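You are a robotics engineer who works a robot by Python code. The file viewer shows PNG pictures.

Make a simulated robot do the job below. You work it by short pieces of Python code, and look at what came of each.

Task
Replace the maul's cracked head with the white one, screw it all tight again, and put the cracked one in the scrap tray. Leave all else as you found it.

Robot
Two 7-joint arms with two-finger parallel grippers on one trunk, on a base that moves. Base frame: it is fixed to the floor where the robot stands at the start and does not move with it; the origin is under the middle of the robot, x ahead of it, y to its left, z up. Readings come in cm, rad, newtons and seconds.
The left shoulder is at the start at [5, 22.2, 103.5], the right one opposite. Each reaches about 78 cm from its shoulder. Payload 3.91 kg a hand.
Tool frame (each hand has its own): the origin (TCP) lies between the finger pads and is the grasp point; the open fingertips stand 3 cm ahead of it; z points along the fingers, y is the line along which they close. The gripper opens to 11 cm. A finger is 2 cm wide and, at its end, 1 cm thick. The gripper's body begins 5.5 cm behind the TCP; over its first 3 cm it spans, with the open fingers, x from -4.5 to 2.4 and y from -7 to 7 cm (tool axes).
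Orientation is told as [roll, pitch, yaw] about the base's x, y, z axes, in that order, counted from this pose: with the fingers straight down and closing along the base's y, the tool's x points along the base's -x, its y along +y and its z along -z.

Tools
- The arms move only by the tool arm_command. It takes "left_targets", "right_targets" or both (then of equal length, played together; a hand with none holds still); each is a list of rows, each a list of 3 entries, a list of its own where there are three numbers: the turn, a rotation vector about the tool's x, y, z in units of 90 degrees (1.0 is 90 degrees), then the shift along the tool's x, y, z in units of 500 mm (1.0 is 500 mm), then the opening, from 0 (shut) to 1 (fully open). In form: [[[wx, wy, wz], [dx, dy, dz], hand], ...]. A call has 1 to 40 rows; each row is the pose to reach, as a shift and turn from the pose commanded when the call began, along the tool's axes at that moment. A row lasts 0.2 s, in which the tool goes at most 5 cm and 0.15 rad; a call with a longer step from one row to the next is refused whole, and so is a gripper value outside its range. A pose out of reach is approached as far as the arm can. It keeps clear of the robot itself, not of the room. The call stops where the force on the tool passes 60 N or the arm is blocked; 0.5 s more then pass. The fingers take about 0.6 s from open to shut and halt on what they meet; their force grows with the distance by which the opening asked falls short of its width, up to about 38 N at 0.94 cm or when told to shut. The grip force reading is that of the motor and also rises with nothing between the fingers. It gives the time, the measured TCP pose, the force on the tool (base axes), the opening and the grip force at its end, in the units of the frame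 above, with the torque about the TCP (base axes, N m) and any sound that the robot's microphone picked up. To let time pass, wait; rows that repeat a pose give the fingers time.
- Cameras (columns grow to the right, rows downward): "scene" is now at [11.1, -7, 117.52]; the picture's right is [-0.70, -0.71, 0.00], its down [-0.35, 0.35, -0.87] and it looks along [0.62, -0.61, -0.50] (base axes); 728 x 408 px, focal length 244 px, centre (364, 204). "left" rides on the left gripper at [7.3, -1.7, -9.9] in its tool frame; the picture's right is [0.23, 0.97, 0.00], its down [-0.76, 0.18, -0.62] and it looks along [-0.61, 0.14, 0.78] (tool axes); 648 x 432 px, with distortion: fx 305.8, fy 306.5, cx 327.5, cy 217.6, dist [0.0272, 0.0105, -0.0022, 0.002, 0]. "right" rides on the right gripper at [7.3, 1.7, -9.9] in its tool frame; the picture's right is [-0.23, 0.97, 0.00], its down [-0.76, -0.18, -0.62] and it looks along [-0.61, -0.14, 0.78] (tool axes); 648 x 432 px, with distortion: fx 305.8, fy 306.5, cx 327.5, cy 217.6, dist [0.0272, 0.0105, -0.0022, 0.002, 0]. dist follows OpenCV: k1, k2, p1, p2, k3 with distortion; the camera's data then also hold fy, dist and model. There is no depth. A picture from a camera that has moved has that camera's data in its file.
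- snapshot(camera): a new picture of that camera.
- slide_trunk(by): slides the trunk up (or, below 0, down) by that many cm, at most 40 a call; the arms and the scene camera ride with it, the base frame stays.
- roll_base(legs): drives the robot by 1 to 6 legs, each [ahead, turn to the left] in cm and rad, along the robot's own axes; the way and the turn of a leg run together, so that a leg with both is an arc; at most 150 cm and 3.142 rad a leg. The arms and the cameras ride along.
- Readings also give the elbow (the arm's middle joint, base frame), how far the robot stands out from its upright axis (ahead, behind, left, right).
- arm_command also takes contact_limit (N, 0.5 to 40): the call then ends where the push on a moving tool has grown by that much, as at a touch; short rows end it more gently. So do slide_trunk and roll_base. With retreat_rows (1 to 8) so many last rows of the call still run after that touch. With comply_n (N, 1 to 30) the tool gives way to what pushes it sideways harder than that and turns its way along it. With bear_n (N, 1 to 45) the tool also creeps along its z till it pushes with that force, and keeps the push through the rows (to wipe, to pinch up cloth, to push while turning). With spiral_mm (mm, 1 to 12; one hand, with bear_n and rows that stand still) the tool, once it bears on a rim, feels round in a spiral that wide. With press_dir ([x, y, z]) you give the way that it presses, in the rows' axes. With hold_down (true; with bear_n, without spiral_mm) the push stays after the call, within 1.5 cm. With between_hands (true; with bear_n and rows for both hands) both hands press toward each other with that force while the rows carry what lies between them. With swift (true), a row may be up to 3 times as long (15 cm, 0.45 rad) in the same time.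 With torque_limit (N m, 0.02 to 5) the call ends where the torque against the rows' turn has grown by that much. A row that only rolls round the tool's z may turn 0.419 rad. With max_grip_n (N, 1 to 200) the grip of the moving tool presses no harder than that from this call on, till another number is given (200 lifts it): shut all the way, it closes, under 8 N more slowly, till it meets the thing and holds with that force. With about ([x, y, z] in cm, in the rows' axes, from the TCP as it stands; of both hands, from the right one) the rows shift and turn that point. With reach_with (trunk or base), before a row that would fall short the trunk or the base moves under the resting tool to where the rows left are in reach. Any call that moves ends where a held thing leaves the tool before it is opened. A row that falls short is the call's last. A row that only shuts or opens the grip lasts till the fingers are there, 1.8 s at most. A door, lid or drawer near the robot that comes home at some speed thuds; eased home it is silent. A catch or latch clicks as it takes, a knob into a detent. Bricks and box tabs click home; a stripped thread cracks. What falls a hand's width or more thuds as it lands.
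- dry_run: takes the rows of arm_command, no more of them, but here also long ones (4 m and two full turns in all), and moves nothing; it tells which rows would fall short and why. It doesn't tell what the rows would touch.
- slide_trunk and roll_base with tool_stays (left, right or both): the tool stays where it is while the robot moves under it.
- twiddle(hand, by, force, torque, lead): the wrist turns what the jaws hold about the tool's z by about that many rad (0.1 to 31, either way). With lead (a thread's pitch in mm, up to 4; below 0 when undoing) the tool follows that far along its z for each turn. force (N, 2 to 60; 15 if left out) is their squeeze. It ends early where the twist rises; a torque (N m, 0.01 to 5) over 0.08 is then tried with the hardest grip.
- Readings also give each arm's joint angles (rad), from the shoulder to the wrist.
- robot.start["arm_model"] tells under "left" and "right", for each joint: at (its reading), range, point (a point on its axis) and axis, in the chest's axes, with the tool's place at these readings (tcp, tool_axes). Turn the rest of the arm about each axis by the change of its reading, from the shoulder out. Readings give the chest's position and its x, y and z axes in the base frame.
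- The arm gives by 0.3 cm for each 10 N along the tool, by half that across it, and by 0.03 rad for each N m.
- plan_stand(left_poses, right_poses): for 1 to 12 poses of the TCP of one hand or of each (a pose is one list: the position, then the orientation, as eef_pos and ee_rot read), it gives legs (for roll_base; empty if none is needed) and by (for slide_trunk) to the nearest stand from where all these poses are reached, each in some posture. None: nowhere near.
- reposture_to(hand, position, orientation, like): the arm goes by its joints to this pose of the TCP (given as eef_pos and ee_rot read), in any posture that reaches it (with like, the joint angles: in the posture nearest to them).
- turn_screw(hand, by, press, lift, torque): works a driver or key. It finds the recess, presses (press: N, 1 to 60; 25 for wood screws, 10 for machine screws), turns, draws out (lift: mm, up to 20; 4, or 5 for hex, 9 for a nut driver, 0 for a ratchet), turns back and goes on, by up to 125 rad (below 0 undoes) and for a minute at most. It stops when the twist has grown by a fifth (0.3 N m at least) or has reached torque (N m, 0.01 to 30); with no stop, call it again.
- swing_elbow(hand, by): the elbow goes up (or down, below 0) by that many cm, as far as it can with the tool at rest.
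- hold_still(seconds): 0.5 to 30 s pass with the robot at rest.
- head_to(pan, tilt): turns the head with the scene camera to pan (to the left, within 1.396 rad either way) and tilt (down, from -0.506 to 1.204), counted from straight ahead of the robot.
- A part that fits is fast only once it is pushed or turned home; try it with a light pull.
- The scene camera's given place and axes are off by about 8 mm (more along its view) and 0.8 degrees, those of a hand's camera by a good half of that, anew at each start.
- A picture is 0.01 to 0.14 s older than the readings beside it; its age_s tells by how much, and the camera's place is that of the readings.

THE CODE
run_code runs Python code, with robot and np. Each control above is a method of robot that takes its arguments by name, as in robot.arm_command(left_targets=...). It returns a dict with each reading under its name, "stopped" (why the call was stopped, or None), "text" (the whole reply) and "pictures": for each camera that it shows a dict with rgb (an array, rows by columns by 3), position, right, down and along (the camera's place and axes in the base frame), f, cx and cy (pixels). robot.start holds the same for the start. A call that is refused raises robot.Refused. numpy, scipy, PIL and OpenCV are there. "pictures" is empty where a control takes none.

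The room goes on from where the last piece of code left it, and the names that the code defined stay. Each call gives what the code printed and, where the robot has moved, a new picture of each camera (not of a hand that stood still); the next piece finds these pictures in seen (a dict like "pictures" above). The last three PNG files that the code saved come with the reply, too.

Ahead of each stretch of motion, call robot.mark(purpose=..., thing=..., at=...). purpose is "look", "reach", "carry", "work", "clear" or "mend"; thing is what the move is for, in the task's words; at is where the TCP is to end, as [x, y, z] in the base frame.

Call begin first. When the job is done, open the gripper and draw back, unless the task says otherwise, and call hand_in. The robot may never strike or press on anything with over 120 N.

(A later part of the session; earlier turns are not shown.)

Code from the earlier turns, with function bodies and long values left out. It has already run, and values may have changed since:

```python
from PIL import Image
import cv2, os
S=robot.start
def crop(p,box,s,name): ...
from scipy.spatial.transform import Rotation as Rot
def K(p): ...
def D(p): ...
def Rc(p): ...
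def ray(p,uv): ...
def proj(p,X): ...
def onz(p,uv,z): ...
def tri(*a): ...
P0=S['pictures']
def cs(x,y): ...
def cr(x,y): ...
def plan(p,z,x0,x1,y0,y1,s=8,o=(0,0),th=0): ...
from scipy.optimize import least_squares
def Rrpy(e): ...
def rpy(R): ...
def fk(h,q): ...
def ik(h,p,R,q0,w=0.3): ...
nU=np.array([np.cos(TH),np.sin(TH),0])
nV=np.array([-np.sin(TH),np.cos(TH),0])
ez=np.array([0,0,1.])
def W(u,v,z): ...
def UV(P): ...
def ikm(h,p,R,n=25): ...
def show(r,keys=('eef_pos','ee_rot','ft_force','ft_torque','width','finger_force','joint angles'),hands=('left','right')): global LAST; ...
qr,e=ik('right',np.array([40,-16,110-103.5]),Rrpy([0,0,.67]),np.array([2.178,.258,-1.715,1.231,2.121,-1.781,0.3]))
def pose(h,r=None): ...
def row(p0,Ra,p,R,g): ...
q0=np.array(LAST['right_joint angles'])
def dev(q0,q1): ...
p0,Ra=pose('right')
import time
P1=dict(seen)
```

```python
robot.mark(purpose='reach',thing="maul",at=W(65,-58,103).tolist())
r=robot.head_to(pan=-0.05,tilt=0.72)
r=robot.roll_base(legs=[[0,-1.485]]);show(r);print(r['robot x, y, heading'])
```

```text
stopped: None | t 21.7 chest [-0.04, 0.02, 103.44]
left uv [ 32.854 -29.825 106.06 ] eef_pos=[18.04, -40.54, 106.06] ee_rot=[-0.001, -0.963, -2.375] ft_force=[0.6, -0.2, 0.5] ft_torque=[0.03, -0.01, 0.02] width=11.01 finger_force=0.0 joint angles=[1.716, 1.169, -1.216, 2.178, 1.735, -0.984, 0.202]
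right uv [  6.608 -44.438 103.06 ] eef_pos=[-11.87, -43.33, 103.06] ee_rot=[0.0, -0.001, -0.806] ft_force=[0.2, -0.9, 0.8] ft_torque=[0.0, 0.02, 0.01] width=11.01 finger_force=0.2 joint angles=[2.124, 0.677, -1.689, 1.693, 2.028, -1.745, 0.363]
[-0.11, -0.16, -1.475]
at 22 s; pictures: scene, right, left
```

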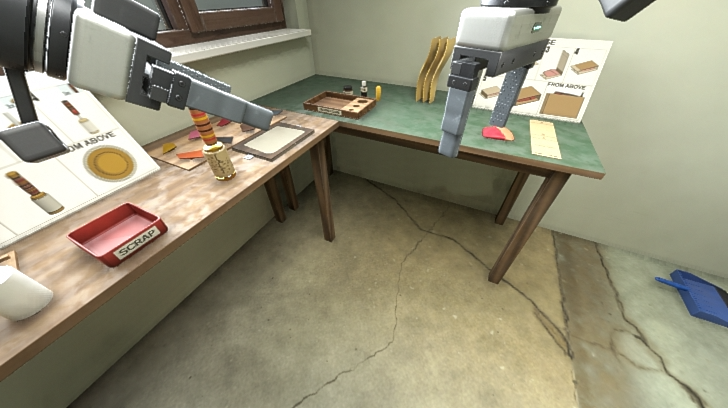

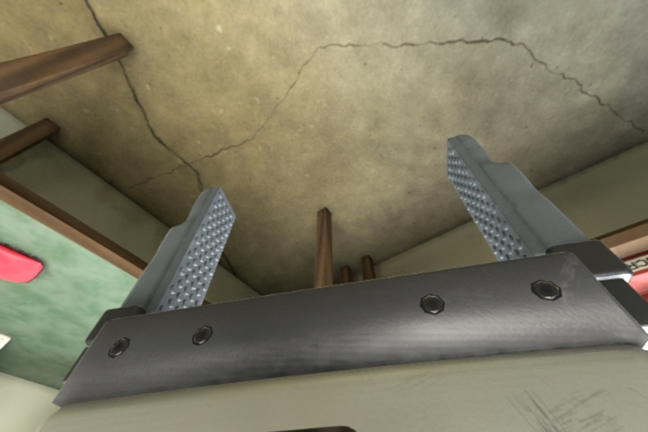

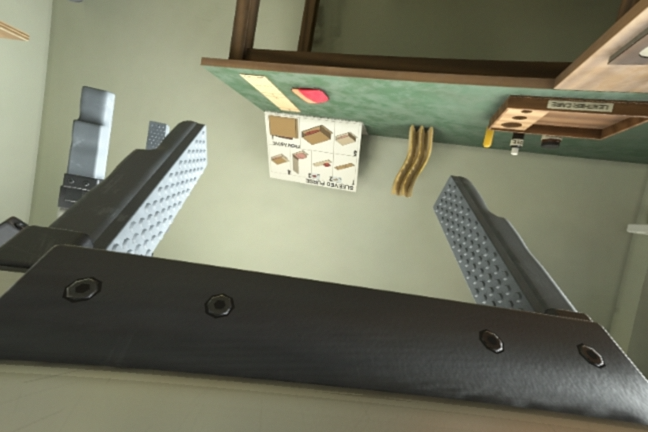

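```python
P2=dict(seen)
r=robot.roll_base(legs=[[47.5,0],[0,1.06]]);show(r);print(r['robot x, y, heading'],UV(r['chest position']))
```

```text
stopped: None | t 27.3 chest [4.6, -47.27, 103.44]
left uv [ 65.304 -27.384 105.91 ] eef_pos=[48.72, -51.39, 105.91] ee_rot=[0.0, -0.962, -1.315] ft_force=[1.0, 0.7, -0.1] ft_torque=[0.02, 0.01, 0.01] width=11.01 finger_force=0.0 joint angles=[1.714, 1.169, -1.215, 2.176, 1.735, -0.984, 0.202]
right uv [ 65.162 -57.345 102.97 ] eef_pos=[36.51, -78.75, 102.97] ee_rot=[-0.002, -0.001, 0.255] ft_force=[0.5, -0.1, 0.2] ft_torque=[0.0, 0.01, 0.02] width=11.01 finger_force=0.1 joint angles=[2.124, 0.675, -1.689, 1.691, 2.026, -1.745, 0.363]
[4.21, -46.9, -0.415] [ 23.268 -41.403 103.44 ]
at 27 s; pictures: scene, right, left
```

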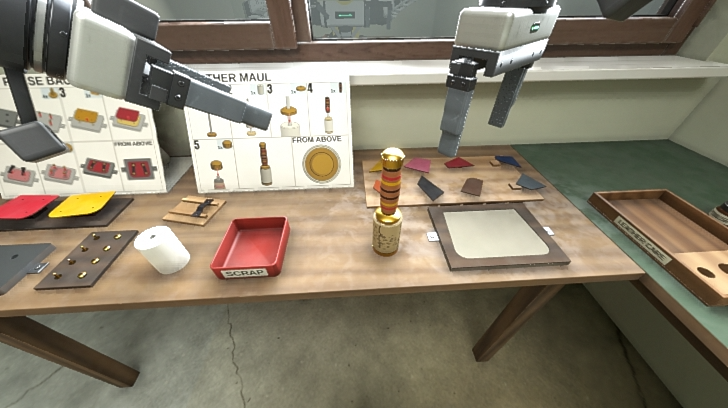

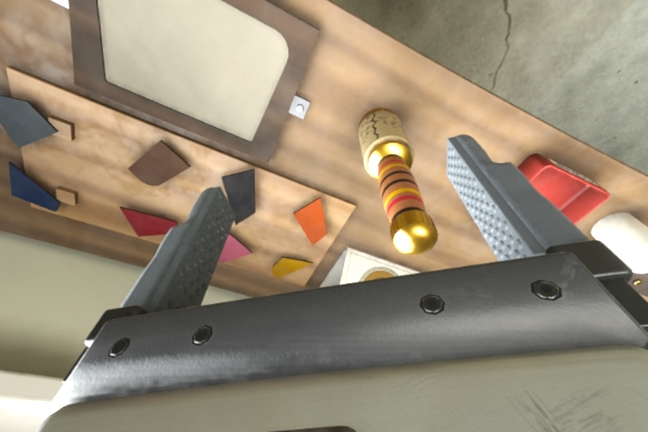

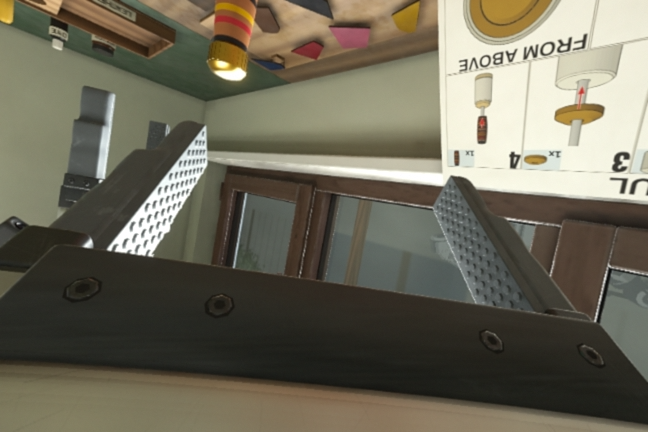

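```python
P3=dict(seen)
def zoom(p,box,s,name=None,circ=(),pts=(),flip=False,grid=True):
    x0,y0,x1,y1=[int(b) for b in box]
    im=np.array(Image.fromarray(p['rgb']).crop((x0,y0,x1,y1)).resize(((x1-x0)*s,(y1-y0)*s),Image.BICUBIC))
    f=lambda uv:(np.asarray(uv)+.5-[x0,y0])*s-.5
    a=np.linspace(0,2*np.pi,49)
    for c,rad in circ:
        for q in f(proj(p,np.array(c)+rad*np.c_[np.cos(a),np.sin(a),0*a])): cv2.circle(im,(int(round(q[0])),int(round(q[1]))),1,(0,255,255),-1)
    for c in pts:
        q=f(proj(p,c))[0];cv2.drawMarker(im,(int(round(q[0])),int(round(q[1]))),(255,0,255),cv2.MARKER_CROSS,14,1)
    if grid:
        st_=10 if s>=4 else 50
        for x in range((x0//st_+1)*st_,x1,st_):
            u=int(f((x,0))[0]);cv2.line(im,(u,0),(u,8),(0,0,255),1);cv2.putText(im,str(x),(u-12,20),0,.38,(0,0,255))
        for y in range((y0//st_+1)*st_,y1,st_):
            v=int(f((0,y))[1]);cv2.line(im,(0,v),(8,v),(0,0,255),1);cv2.putText(im,str(y),(10,v+4),0,.38,(0,0,255))
    if flip: im=im[::-1,::-1]
    if name: Image.fromarray(im).save(name)
    return im
zoom(P3['scene'],(350,140,430,265),9,'a.png')
zoom(P3['right'],(335,95,455,265),7,'b.png')
zoom(P3['left'],(185,0,285,95),9,'c.png')
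```

```text
at 27 s; pictures: a.png, b.png, c.png
```

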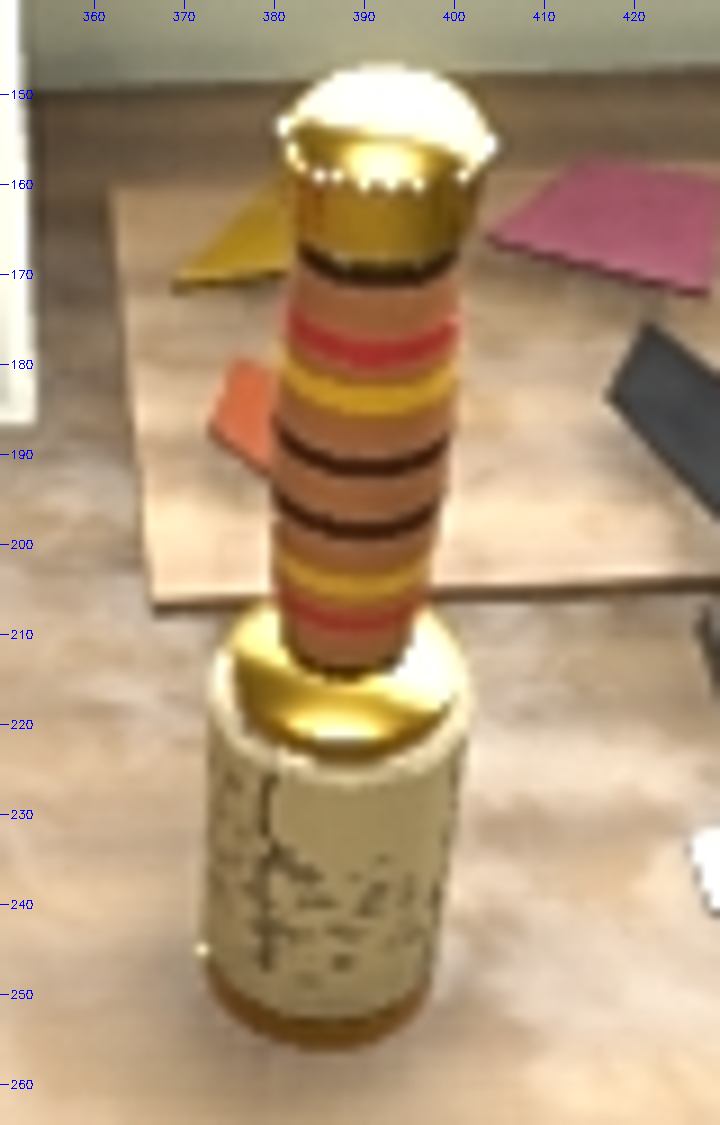

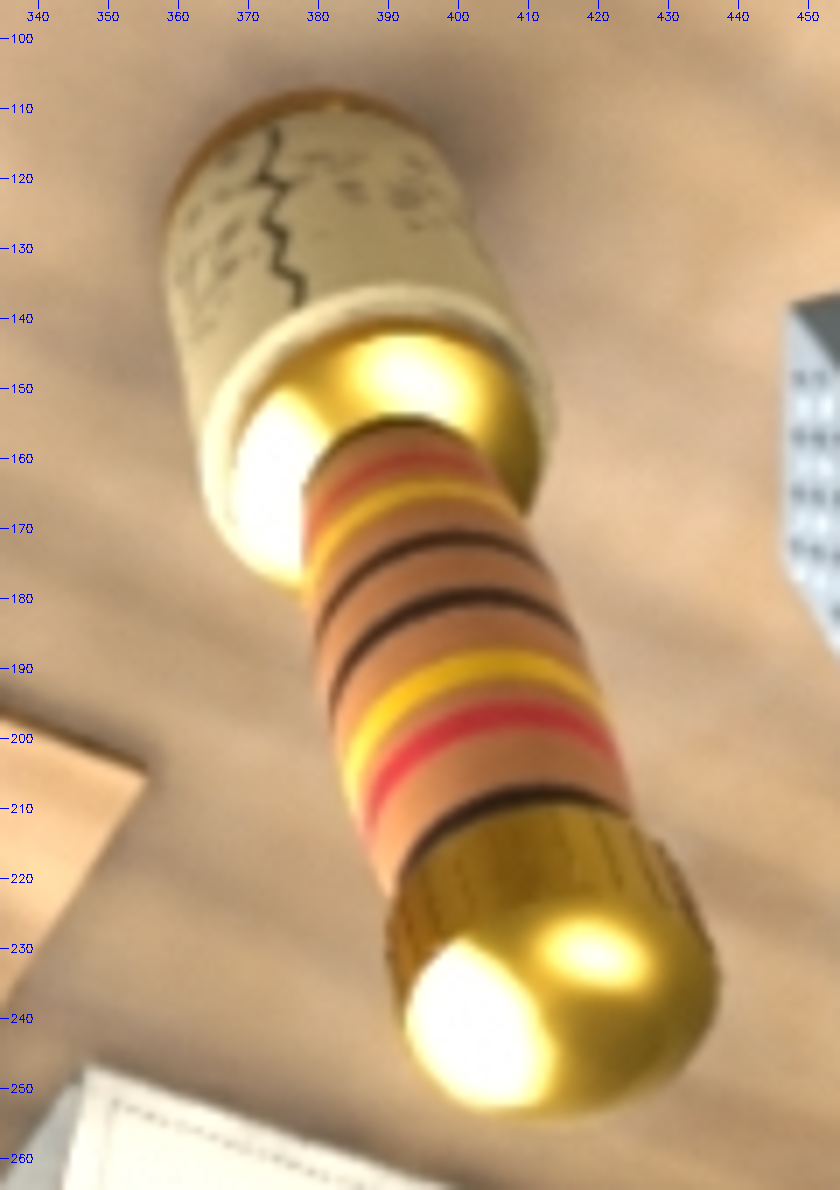

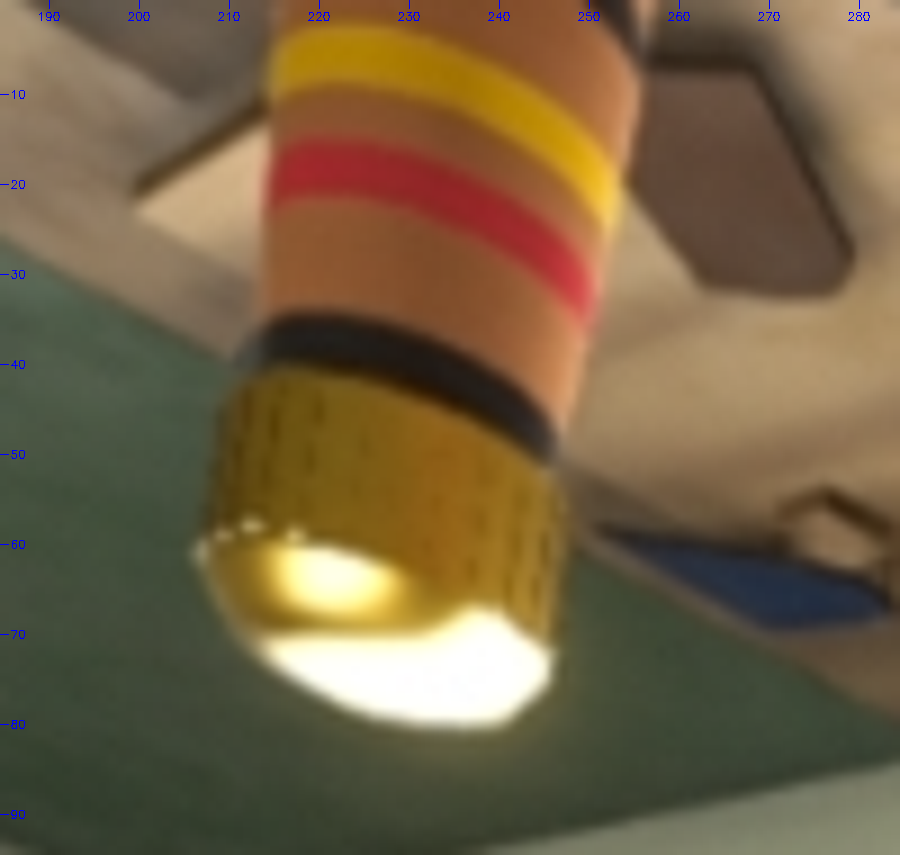

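```python
s3,r3,l3=P3['scene'],P3['right'],P3['left']
X,e=tri((s3,(392.6,153.8)),(r3,(414.5,238.8)),(l3,(226.3,69.3)));print(UV(X),e)
X,e=tri((r3,(414.5,238.8)),(l3,(226.3,69.3)));print(UV(X),e)
X,e=tri((r3,(355.5,205.3)),(s3,(366.5,206.5)));print('board',UV(X),e)
X,e=tri((r3,(300,107)),(s3,(433,236.5)));print('tab',UV(X),e)
A=np.linspace(0,2*np.pi,721)
def cdist(p,c,rad,pts):
    C=proj(p,np.array(c)+rad*np.c_[np.cos(A),np.sin(A),0*A]).astype(np.float32)
    return np.array([cv2.pointPolygonTest(C,(float(a),float(b)),True) for a,b in pts])
def rres(p,c,rad,pts):
    return np.array([np.linalg.norm(onz(p,uv,c[2])-c)-rad for uv in pts])
def Z(box,s,pts): return [(box[0]+(x+.5)/s-.5,box[1]+(y+.5)/s-.5) for x,y in pts]
bR=(335,95);bL=(185,0);bS=(350,140)
capR=Z(bR,7,[(720,985),(700,1050),(640,1100),(560,1118),(480,1108),(420,1065),(403,1015),(450,942),(520,910),(600,900),(680,922)])
capL=Z(bL,9,[(197,550),(215,610),(270,665),(360,712),(450,730),(520,720),(552,675),(520,625),(400,562),(300,533),(250,526)])
f=lambda x:np.r_[rres(r3,x[:3],x[3],capR),rres(l3,x[:3],x[3],capL)]
o=least_squares(f,[44,-71,96.5,1.6]);print('cap top',UV(o.x[:3]),o.x[3],np.abs(o.fun).max());cap=o.x
def fitz(p,pts,z0,r0_):
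    o=least_squares(lambda x:rres(p,np.r_[cap[:2],x[0]],x[1],pts),[z0,r0_]);return o.x,np.abs(o.fun).max()
def fitxy(p,pts,z,r0_,c0=None):
    c0=np.mean([onz(p,uv,z) for uv in pts],0)
    o=least_squares(lambda x:rres(p,np.r_[x[:2],z],x[2],pts),[c0[0],c0[1],r0_]);return UV(np.r_[o.x[:2],z]),round(o.x[2],3),round(np.abs(o.fun).max(),3)
footR=Z(bR,7,[(167,205),(195,147),(250,103),(320,87),(385,103),(430,138)])
headR=Z(bR,7,[(200,465),(215,400),(270,330),(340,293),(410,283),(480,305),(535,360),(556,420),(220,530),(270,580)])
washR=Z(bR,7,[(232,470),(250,410),(320,350),(410,332),(490,365),(535,420),(540,470),(250,535),(290,565)])
for nm,pts,z in (('foot',footR,74.4),('head',headR,82.5),('washer',washR,83)):
    print(nm,fitz(r3,pts,z,2.5),fitxy(r3,pts,z,2.5))
print('cap bottom',fitz(l3,Z(bL,9,[(228,385),(280,363),(350,368),(430,395),(500,432),(555,475)]),95,1.6))
crop(s3,(185,70,360,195),7,'a.png')
zoom(l3,(430,0,648,200),5,'b.png',flip=True,grid=False)
```

```text
[ 69.972 -47.879  95.604] [0.55, 0.13, 0.59]
[ 69.907 -47.643  95.276] [0.28, 0.28]
board [ 81.922 -44.727  74.657] [0.1, 0.1]
tab [ 71.268 -58.424  75.004] [0.43, 0.43]
cap top [ 69.92  -47.42   95.269] 1.9366535074993494 0.6200278376158452
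foot (array([73.334,  2.602]), np.float64(0.30438082102853414)) (array([ 69.954, -47.845,  74.4  ]), np.float64(2.68), np.float64(0.029))
head (array([82.562,  2.796]), np.float64(0.37275932791969213)) (array([ 70.11, -47.66,  82.5 ]), np.float64(2.743), np.float64(0.04))
washer (array([83.022,  2.322]), np.float64(0.3482706508551907)) (array([ 70.105, -47.591,  83.   ]), np.float64(2.303), np.float64(0.138))
cap bottom (array([93.612,  2.049]), np.float64(0.308889127183555))
at 27 s; pictures: a.png, b.png
```

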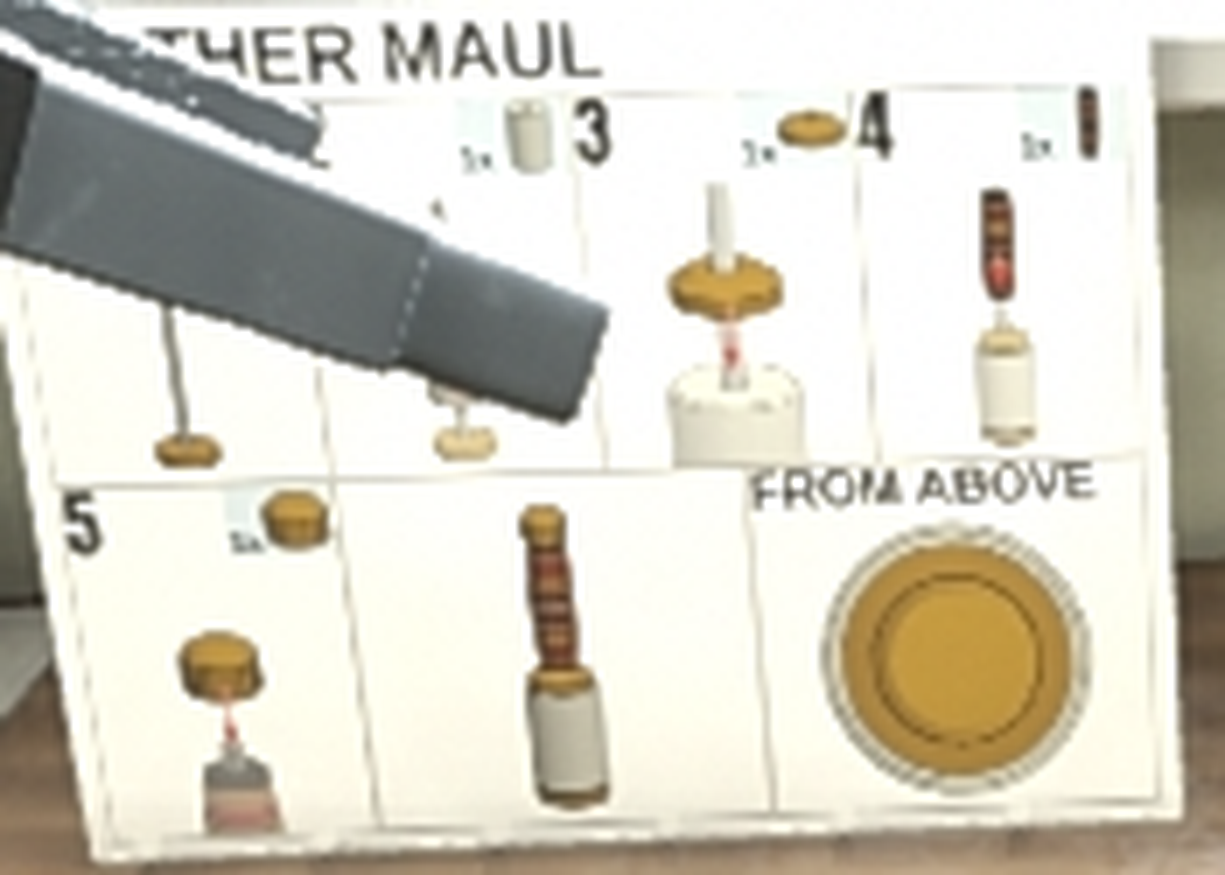

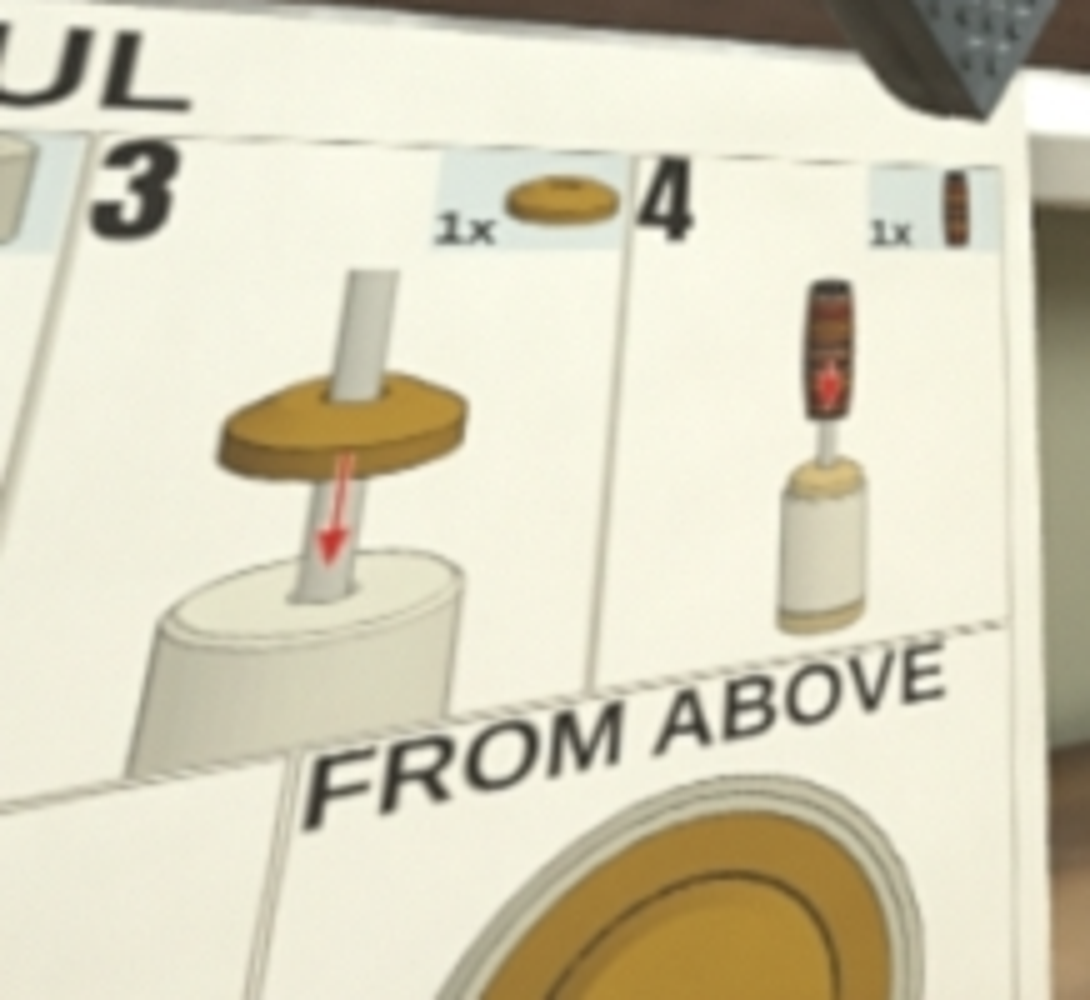

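```python
def tile(ims,name):
    h=max(i.shape[0] for i in ims)
    Image.fromarray(np.hstack([np.pad(i,((0,h-i.shape[0]),(0,4),(0,0))) for i in ims])).save(name)
tile([zoom(P2['left'],(160,110,220,190),10),zoom(P2['left'],(420,160,480,240),10)],'a.png')
tile([zoom(P2['right'],(190,175,250,255),10),zoom(P2['right'],(430,120,490,200),10)],'b.png')
NOM={}
for h in ('left','right'):
    p,R=pose(h,S);c=S['pictures'][h]
    NOM[h]=(R.T@(c['position']-p),R.T@Rc(c));print(NOM[h])
    p,R=pose(h);c=P3[h];print(R.T@(c['position']-p),R.T@Rc(c))
    print(proj(c,[p+R@np.array([x,y,3]) for y in(-5.505,5.505) for x in (1,-1)]))
```

```text
(array([ 7.37, -1.68, -9.86]), array([[ 0.228, -0.761, -0.608],
       [ 0.974,  0.179,  0.141],
       [ 0.001, -0.624,  0.782]]))
[ 7.316 -1.622 -9.743] [[ 0.228 -0.763 -0.605]
 [ 0.974  0.178  0.143]
 [-0.001 -0.622  0.783]]
[[206.003 129.081]
 [206.72  169.191]
 [441.491 179.349]
 [423.881 211.64 ]]
(array([ 7.33,  1.62, -9.9 ]), array([[-0.226, -0.762, -0.607],
       [ 0.974, -0.176, -0.141],
       [ 0.001, -0.623,  0.782]]))
[  7.247   1.634 -10.061] [[-0.227 -0.763 -0.606]
 [ 0.974 -0.179 -0.14 ]
 [-0.001 -0.622  0.783]]
[[214.133 174.912]
 [231.351 207.062]
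 [446.197 124.427]
 [445.647 164.426]]
at 27 s; pictures: a.png, b.png
```

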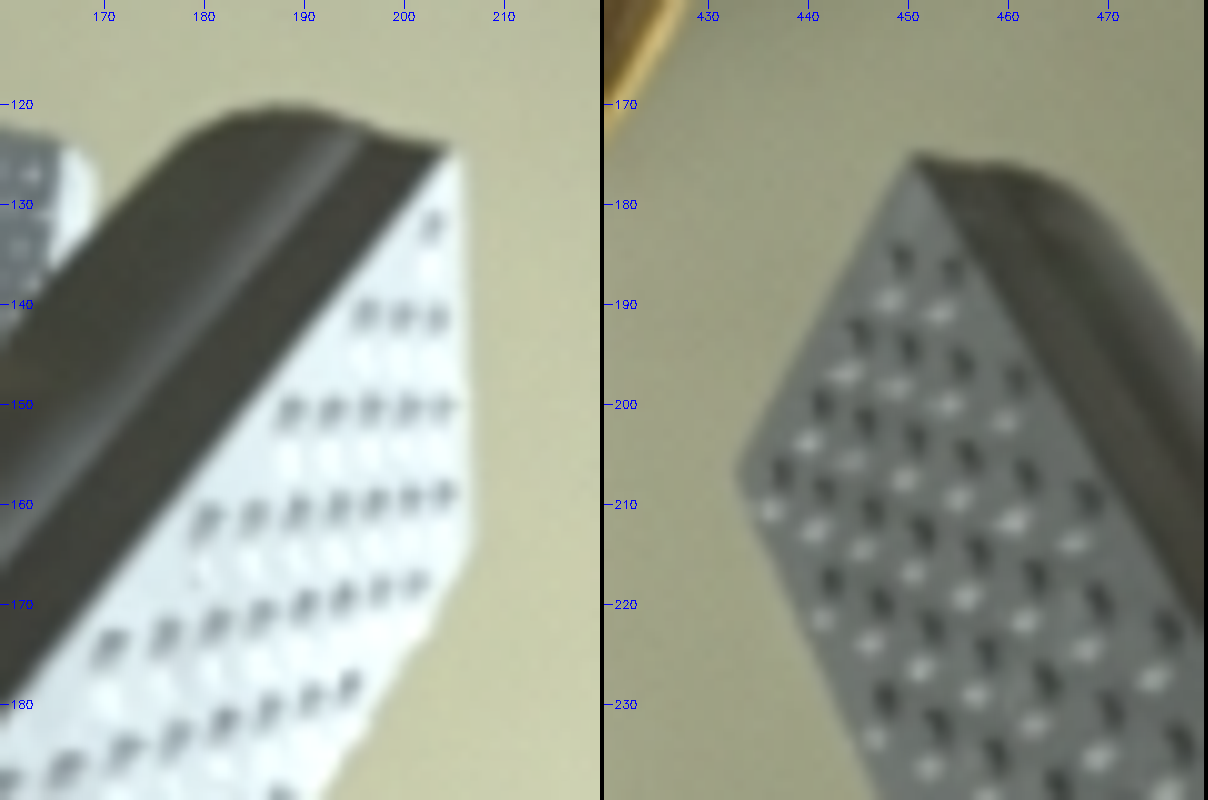

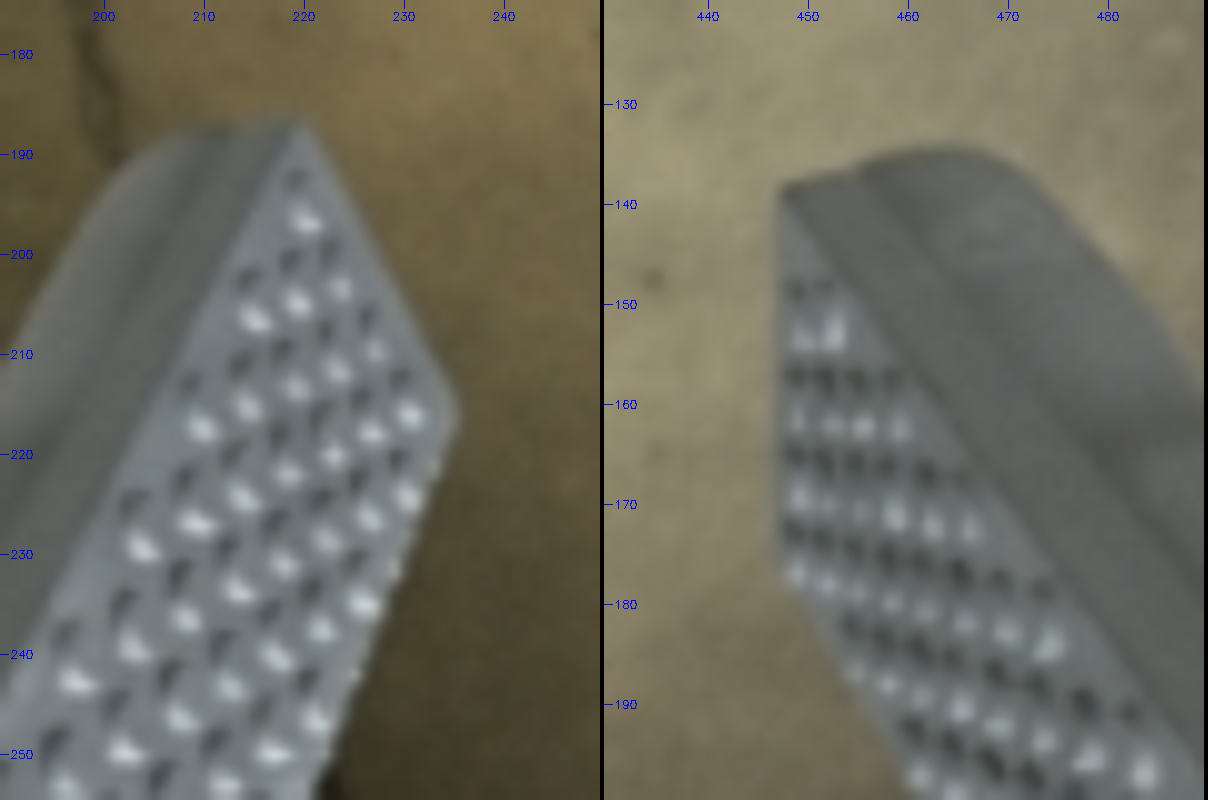

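```python
def ortho(M): u,_,v=np.linalg.svd(M);return u@v
RL=ortho(np.array([[.227,-.762,-.6065],[.974,.178,.141],[0,-.623,.7825]]))
RR=ortho(np.array([[-.227,-.762,-.6065],[.974,-.178,-.141],[0,-.623,.7825]]))
NOM={'left':(np.array([7.31,-1.68,-9.89]),RL),'right':(np.array([7.31,1.68,-9.89]),RR)}
def mk(p,pos,R): 
    q=dict(p);q['position']=np.array(pos);q['right'],q['down'],q['along']=R.T;return q
def corr(p,d):
    R=ortho(Rc(p));return mk(p,p['position']+R@d[:3],R@Rot.from_rotvec(d[3:]).as_matrix())
TC={h:mk(P3[h],*NOM[h]) for h in NOM}
tips={'left':[(205.7,124.0),(206.9,164.5),(450.5,174.3),(432.5,207.0)],'right':[(219.5,186.0),(235.9,216.0),(446.9,138.3),(446.6,176.0)]}
bolts={'left':[(82,289),(219,305),(491,341),(592,355)],'right':[(119,347),(202,335),(432,303),(546,290)]}
# scene features by SIFT on rectified bench views
sift=cv2.SIFT_create(contrastThreshold=.02)
def rect(p,z=74.6,s=10,u0=55,u1=100,v0=-100,v1=50):
    us=np.arange(u1,u0,-1/s);vs=np.arange(v1,v0,-1/s);U,V=np.meshgrid(us,vs,indexing='ij')
    P=(U[...,None]*nU+V[...,None]*nV+z*ez).reshape(-1,3)
    uv=proj(p,P);c=(P-p['position'])@Rc(p);uv[(c[:,2]<1)|(np.hypot(c[:,0],c[:,1])>2*c[:,2])]=-10
    uv=uv.reshape(U.shape+(2,)).astype(np.float32)
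    return cv2.remap(p['rgb'],uv[...,0],uv[...,1],cv2.INTER_CUBIC),uv
views=[('scene',P1['scene']),('scene',P2['scene']),('scene',P3['scene']),('right',P0['right']),('right',P1['right']),('right',P3['right']),('left',P0['left']),('left',P3['left'])]
RE=[rect(p) for _,p in views]
Image.fromarray(np.vstack([r[0] for r in RE[:4]])).save('a.png');Image.fromarray(np.vstack([r[0] for r in RE[4:]])).save('b.png')
def fing(x):
    d={'left':x[:6],'right':x[6:12]};w,zt=x[12:14];bx,bz,b1,b2=x[14:18];res=[]
    T=[[xx*w,y,zt] for y in(-5.505,5.505) for xx in (1,-1)];B=[[bx,y,bz] for y in(-b2,-b1,b1,b2)]
    for h in d:
        c=corr(TC[h],d[h]);res+=[((proj(c,T)-tips[h])/.4).ravel(),((proj(c,B)-bolts[h])/1.5).ravel(),d[h][:3]/.3,d[h][3:]/.005]
    return np.concatenate(res+[[(w-1)/.05,(zt-3)/.05]])
o=least_squares(fing,np.r_[np.zeros(12),1,3,2.2,-6,2.5,5]);print(o.x,o.fun);xf=o.x
CAL={'left':o.x[:6],'right':o.x[6:12],'scene':np.zeros(6)}
r3c,l3c=corr(r3,CAL['right']),corr(l3,CAL['left'])
f=lambda x:np.r_[rres(r3c,x[:3],x[3],capR),rres(l3c,x[:3],x[3],capL)]
o=least_squares(f,[44,-71,96.5,1.6]);print('cap top',UV(o.x[:3]),o.x[3],np.abs(o.fun).max());cap=o.x
```

```text
[-0.088 -0.048  0.639 -0.006 -0.004  0.007 -0.148 -0.253 -0.391  0.006 -0.001 -0.002  0.973  2.989  2.321 -6.296  2.489  4.54 ] [-0.16  -0.634  0.033  0.505  0.364  0.086 -0.368  0.675 -0.005 -0.345  0.205 -0.105  0.38  -0.251 -0.436  0.014 -0.295 -0.16   2.131 -1.208 -0.819
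  1.393  0.732 -0.062 -0.444 -0.02   0.099  0.44  -0.44  -1.02  -0.257  0.088  0.055  0.03   0.038  0.762  0.113 -0.014 -0.492 -0.845 -1.304  1.271
 -0.244 -0.374 -0.543 -0.212]
cap top [ 69.855 -47.871  95.449] 1.905895887205502 0.6513349661187777
at 27 s; pictures: a.png, b.png
```

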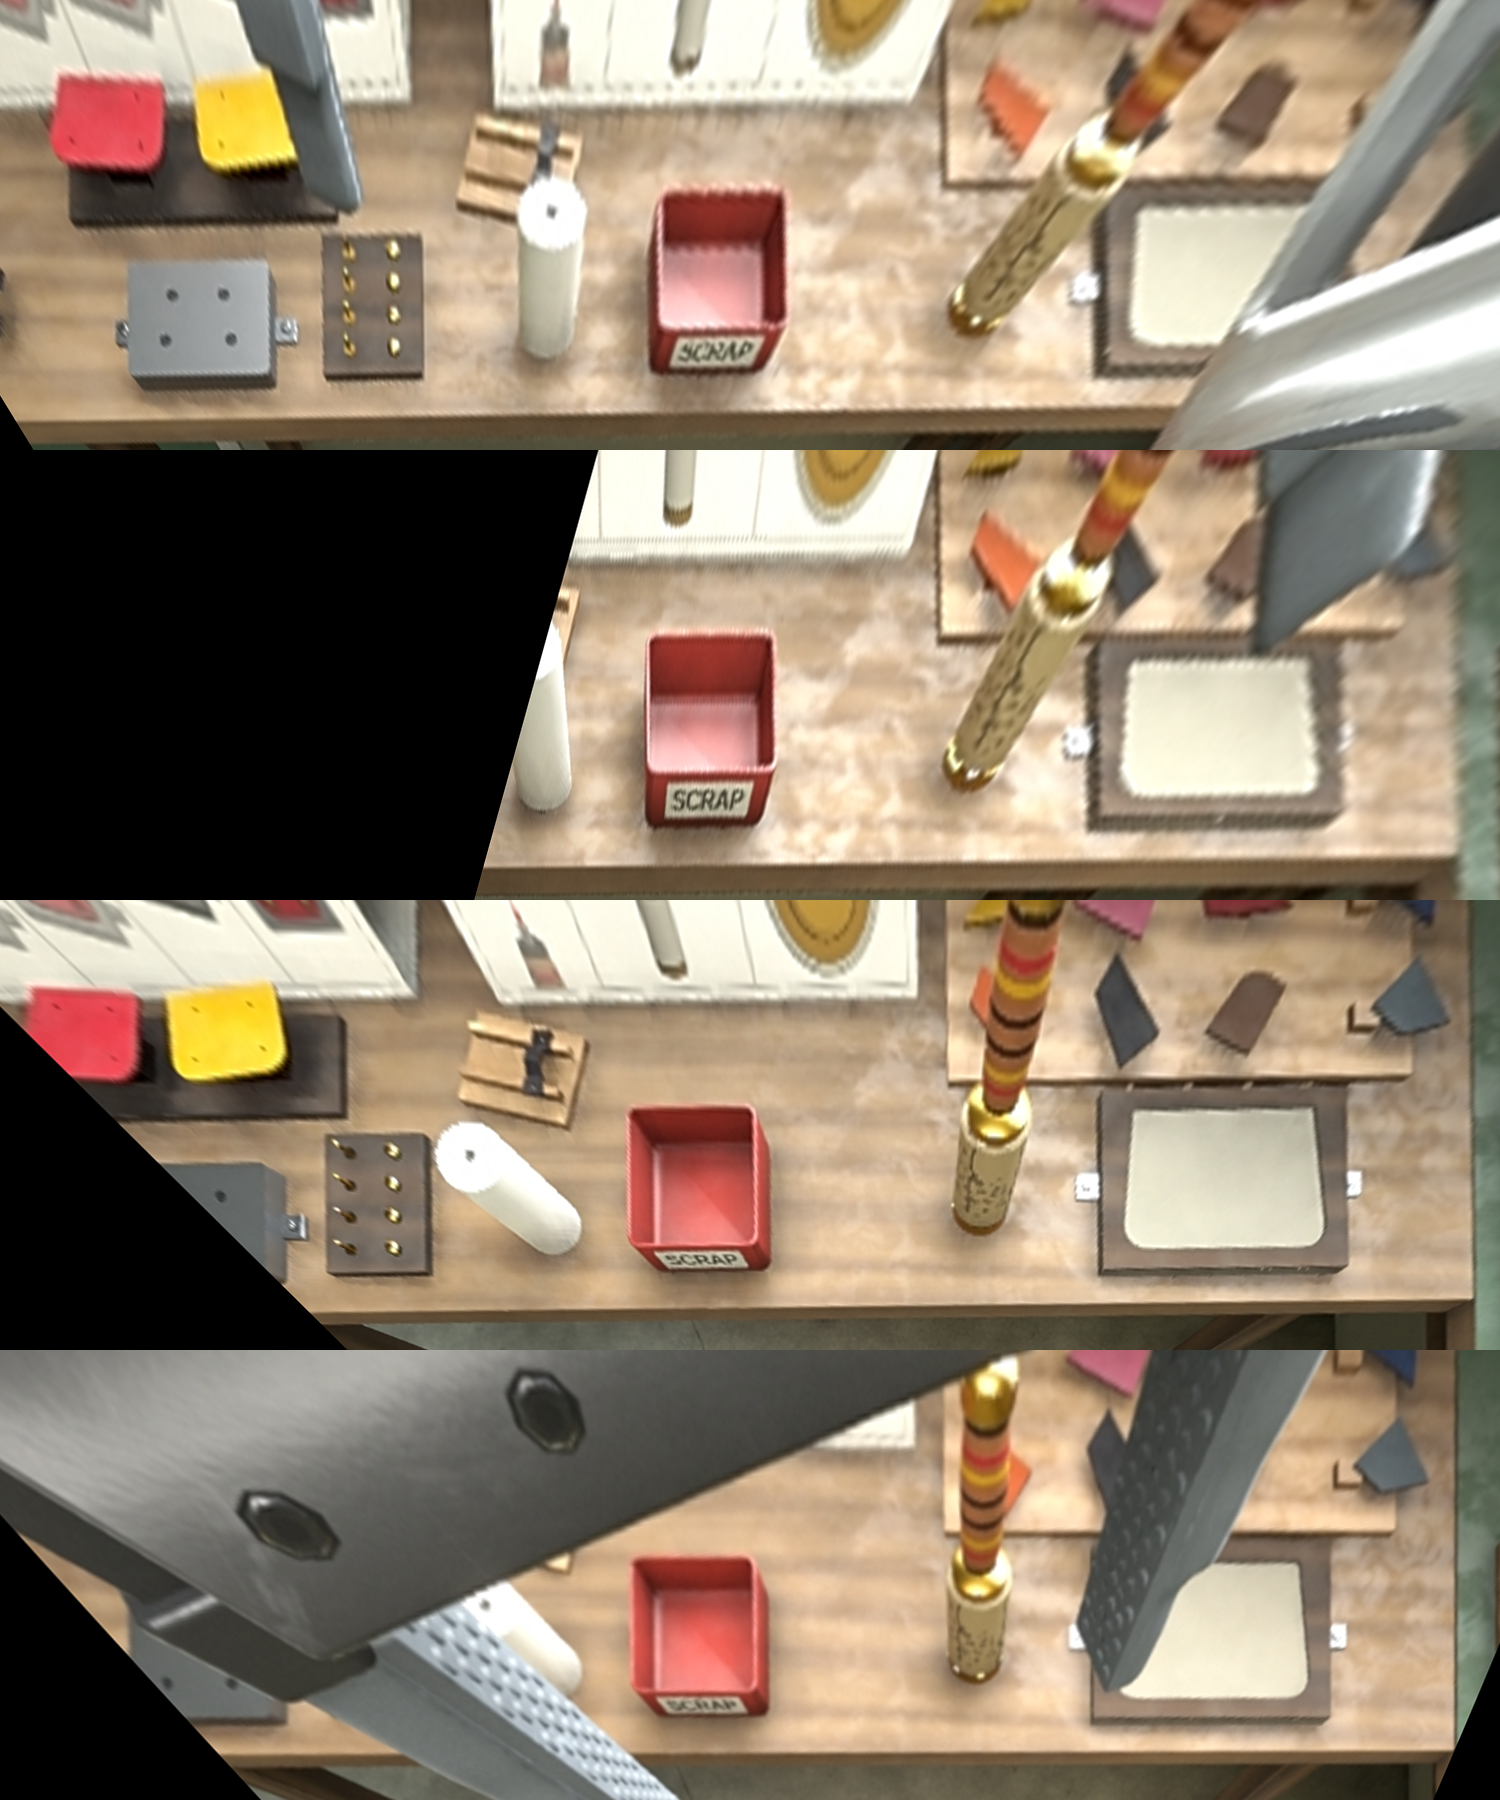

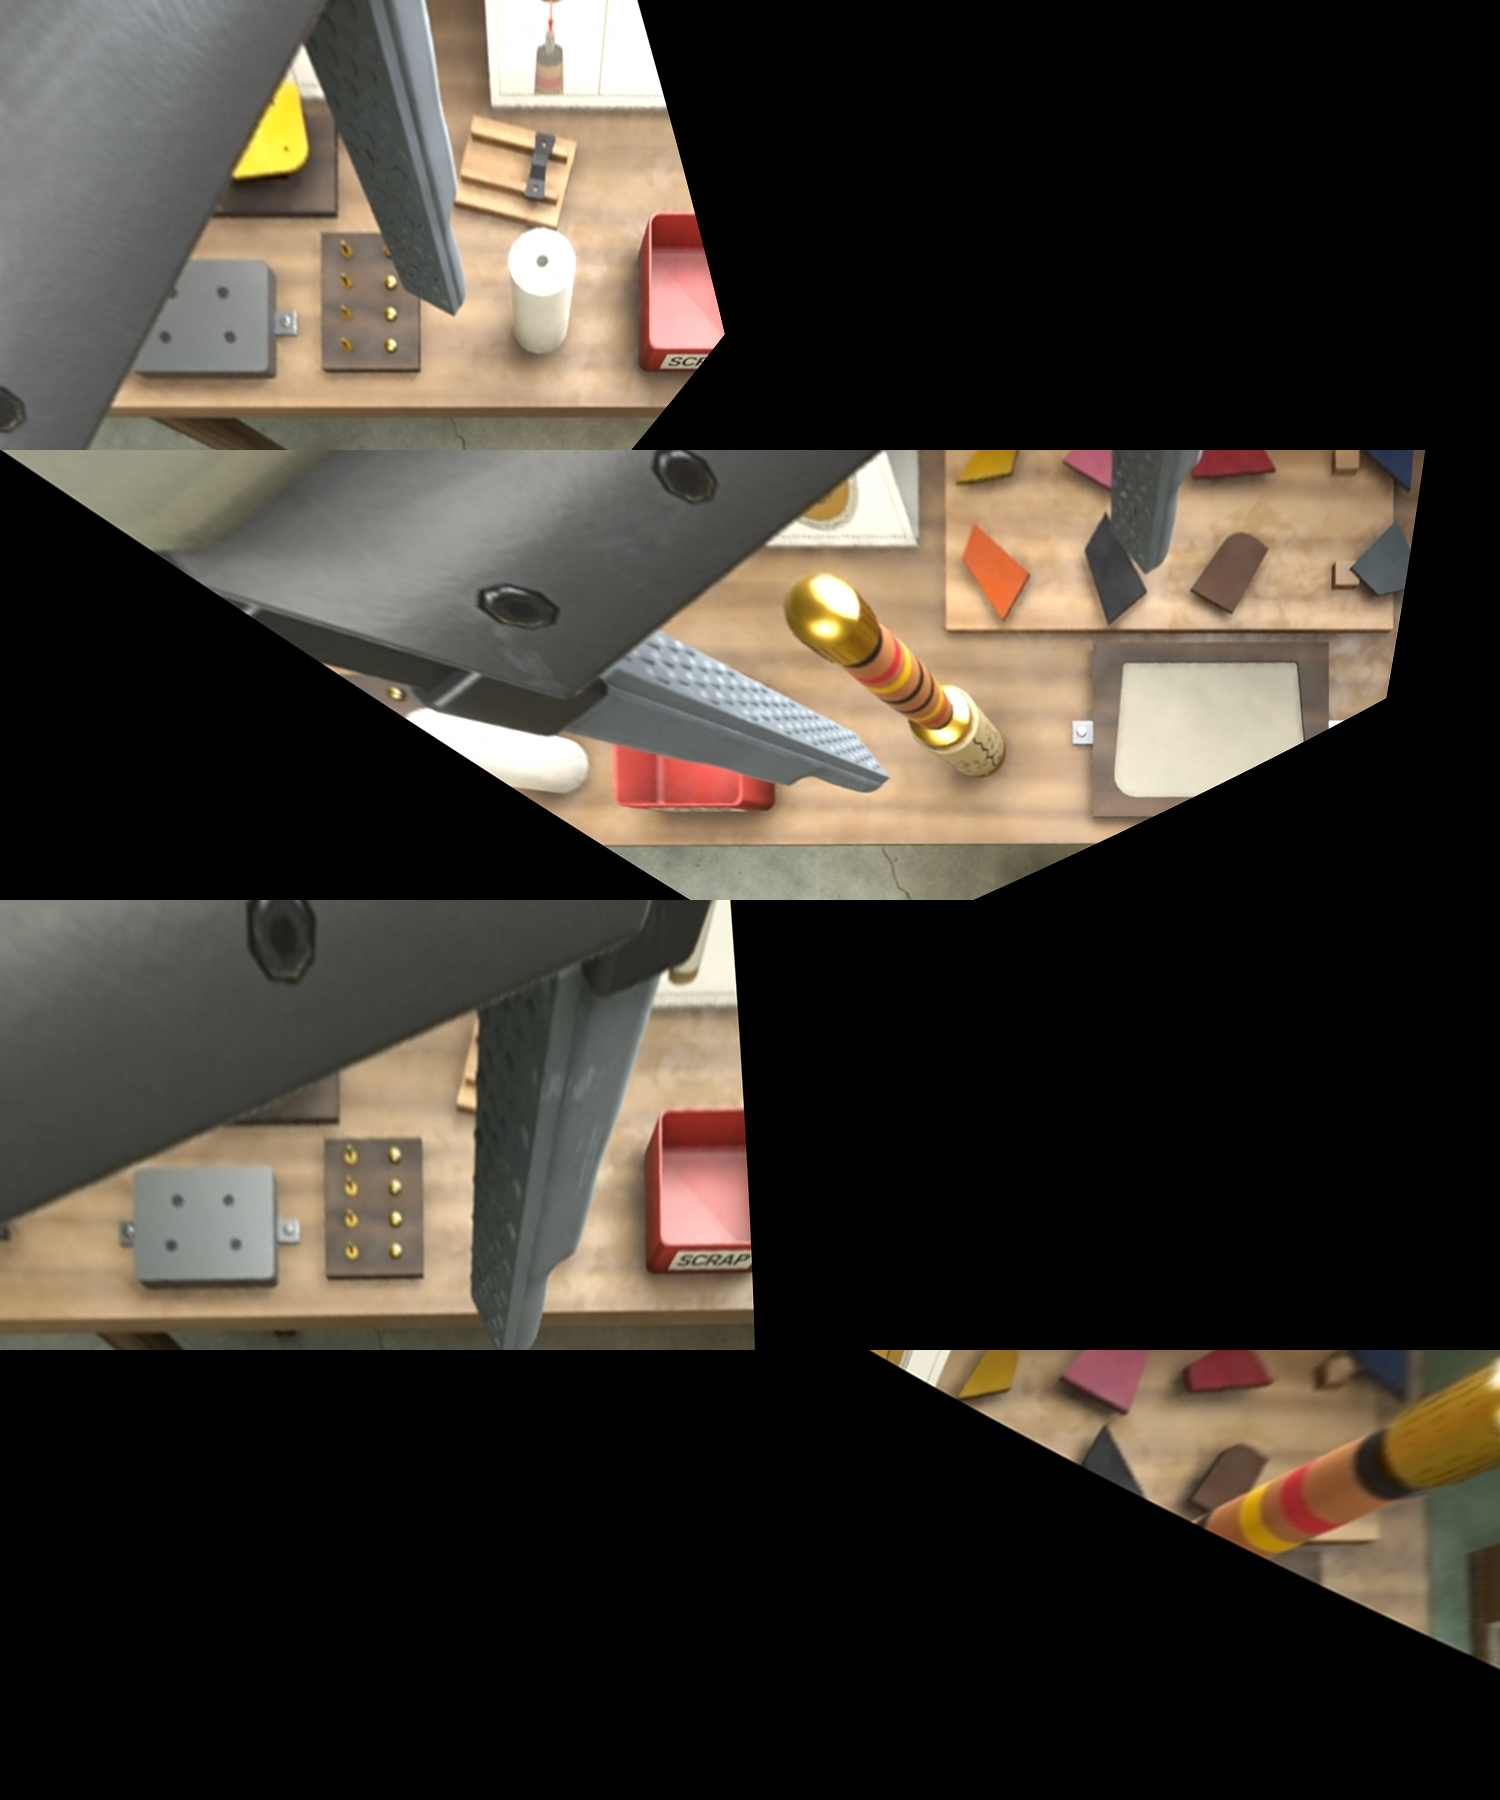

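```python
FT=[{0:(1084,289),1:(1076,293),2:(1087,287),5:(1082,282)},
{0:(551,211),2:(470,255),3:(484,254),4:(542,261)},
{0:(223,294),2:(220,296),4:(222,292),6:(228,299)},
{0:(165,340),4:(165,337),6:(171,345)},{0:(231,339),4:(230,337),6:(236,344)},
{0:(287,329),2:(295,326),4:(286,321),6:(289,330)},
{0:(911,101),1:(904,106),2:(916,97),3:(913,97),5:(918,96)},{0:(495,107),2:(500,103),4:(491,106)},
{2:(1117,53),3:(1109,61),5:(1105,63),7:(1104,73)},{2:(1143,38),3:(1130,46),7:(1126,62)},
{5:(957,33),7:(959,47)},{5:(1275,21),7:(1271,30)},
{0:(945,180),1:(938,185),2:(948,178),3:(945,180),5:(946,178)},{2:(1411,174),3:(1394,179),5:(1392,177),7:(1379,190)}]
OB=[[(v,RE[v][1][y,x].astype(float)) for v,(x,y) in f.items()] for f in FT]
X0=np.array([tri(*[(views[v][1],uv) for v,uv in ob])[0] for ob in OB])
nv=len(views)
def ba(x):
    d={'left':x[:6],'right':x[6:12],'scene':x[18:24]};pv=x[24:24+6*nv].reshape(nv,6);X=x[24+6*nv:].reshape(-1,3)
    cams=[corr(p,d[h]+pv[i]) for i,(h,p) in enumerate(views)]
    res=[fing(x[:18]),d['scene'][:3]/.6,d['scene'][3:]/.009,(pv[:,:3]/.05).ravel(),(pv[:,3:]/.0015).ravel()]
    for P,ob in zip(X,OB):
        for v,uv in ob: res.append((proj(cams[v],P)[0]-uv)/.5)
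    return np.concatenate(res)
o=least_squares(ba,np.r_[xf,np.zeros(6+6*nv),X0.ravel()],loss='soft_l1',x_scale='jac',max_nfev=25)
print(o.x[:24],np.sqrt(np.mean(o.fun**2)));print(np.array([UV(p) for p in o.x[24+6*nv:].reshape(-1,3)]))
CAL={'left':o.x[:6],'right':o.x[6:12],'scene':o.x[18:24]};xba=o.x.copy()
r3c,l3c,s3c=corr(r3,CAL['right']),corr(l3,CAL['left']),corr(s3,CAL['scene'])
X,e=tri((s3c,(392.6,153.8)),(r3c,(414.5,238.8)),(l3c,(226.3,68)));print(UV(X),e);cap=np.r_[X,1.7]
for nm,pts,z in (('foot',footR,74.4),('head',headR,82.5),('washer',washR,83)):
    print(nm,fitz(r3c,pts,z,2.5),fitxy(r3c,pts,z,2.5))
print('cap bottom',fitz(l3c,Z(bL,9,[(228,385),(280,363),(350,368),(430,395),(500,432),(555,475)]),95,1.6))
print('cap rim',fitz(l3c,Z(bL,9,[(197,550),(552,675),(520,625),(400,562),(300,533),(250,526)]),95,1.6))
```

```text
[-0.116 -0.029  0.643 -0.005 -0.002  0.007 -0.132 -0.26  -0.401  0.005 -0.002 -0.002  0.972  2.985  2.282 -6.28   2.507  4.57  -0.145  0.588  1.008
 -0.     0.     0.006] 0.48511818720344085
[[ 71.837 -58.643  73.177]
 [ 68.311  -4.668  80.814]
 [ 70.621  27.253  74.385]
 [ 66.126  33.007  74.353]
 [ 66.11   26.451  74.411]
 [ 68.495  21.557  73.26 ]
 [ 91.249 -41.547  73.044]
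 [ 90.663   0.395  73.426]
 [ 93.317 -61.062  74.62 ]
 [ 94.579 -63.351  74.645]
 [ 95.867 -46.374  74.888]
 [ 97.855 -78.185  74.405]
 [ 82.47  -44.669  73.448]
 [ 82.474 -90.599  73.644]]
[ 69.911 -47.841  95.255] [0.07, 0.05, 0.05]
foot (array([72.916,  2.79 ]), np.float64(0.029008799698527987)) (array([ 69.473, -48.322,  74.4  ]), np.float64(2.686), np.float64(0.029))
head (array([81.856,  2.801]), np.float64(0.05707766595262864)) (array([ 69.66 , -48.097,  82.5  ]), np.float64(2.746), np.float64(0.04))
washer (array([82.457,  2.343]), np.float64(0.19286633637900596)) (array([ 69.657, -48.026,  83.   ]), np.float64(2.305), np.float64(0.14))
cap bottom (array([93.612,  1.634]), np.float64(0.06646852656487878))
cap rim (array([95.227,  1.753]), np.float64(0.07213755744816441))
at 27 s; pictures: none, as the robot has not moved
```

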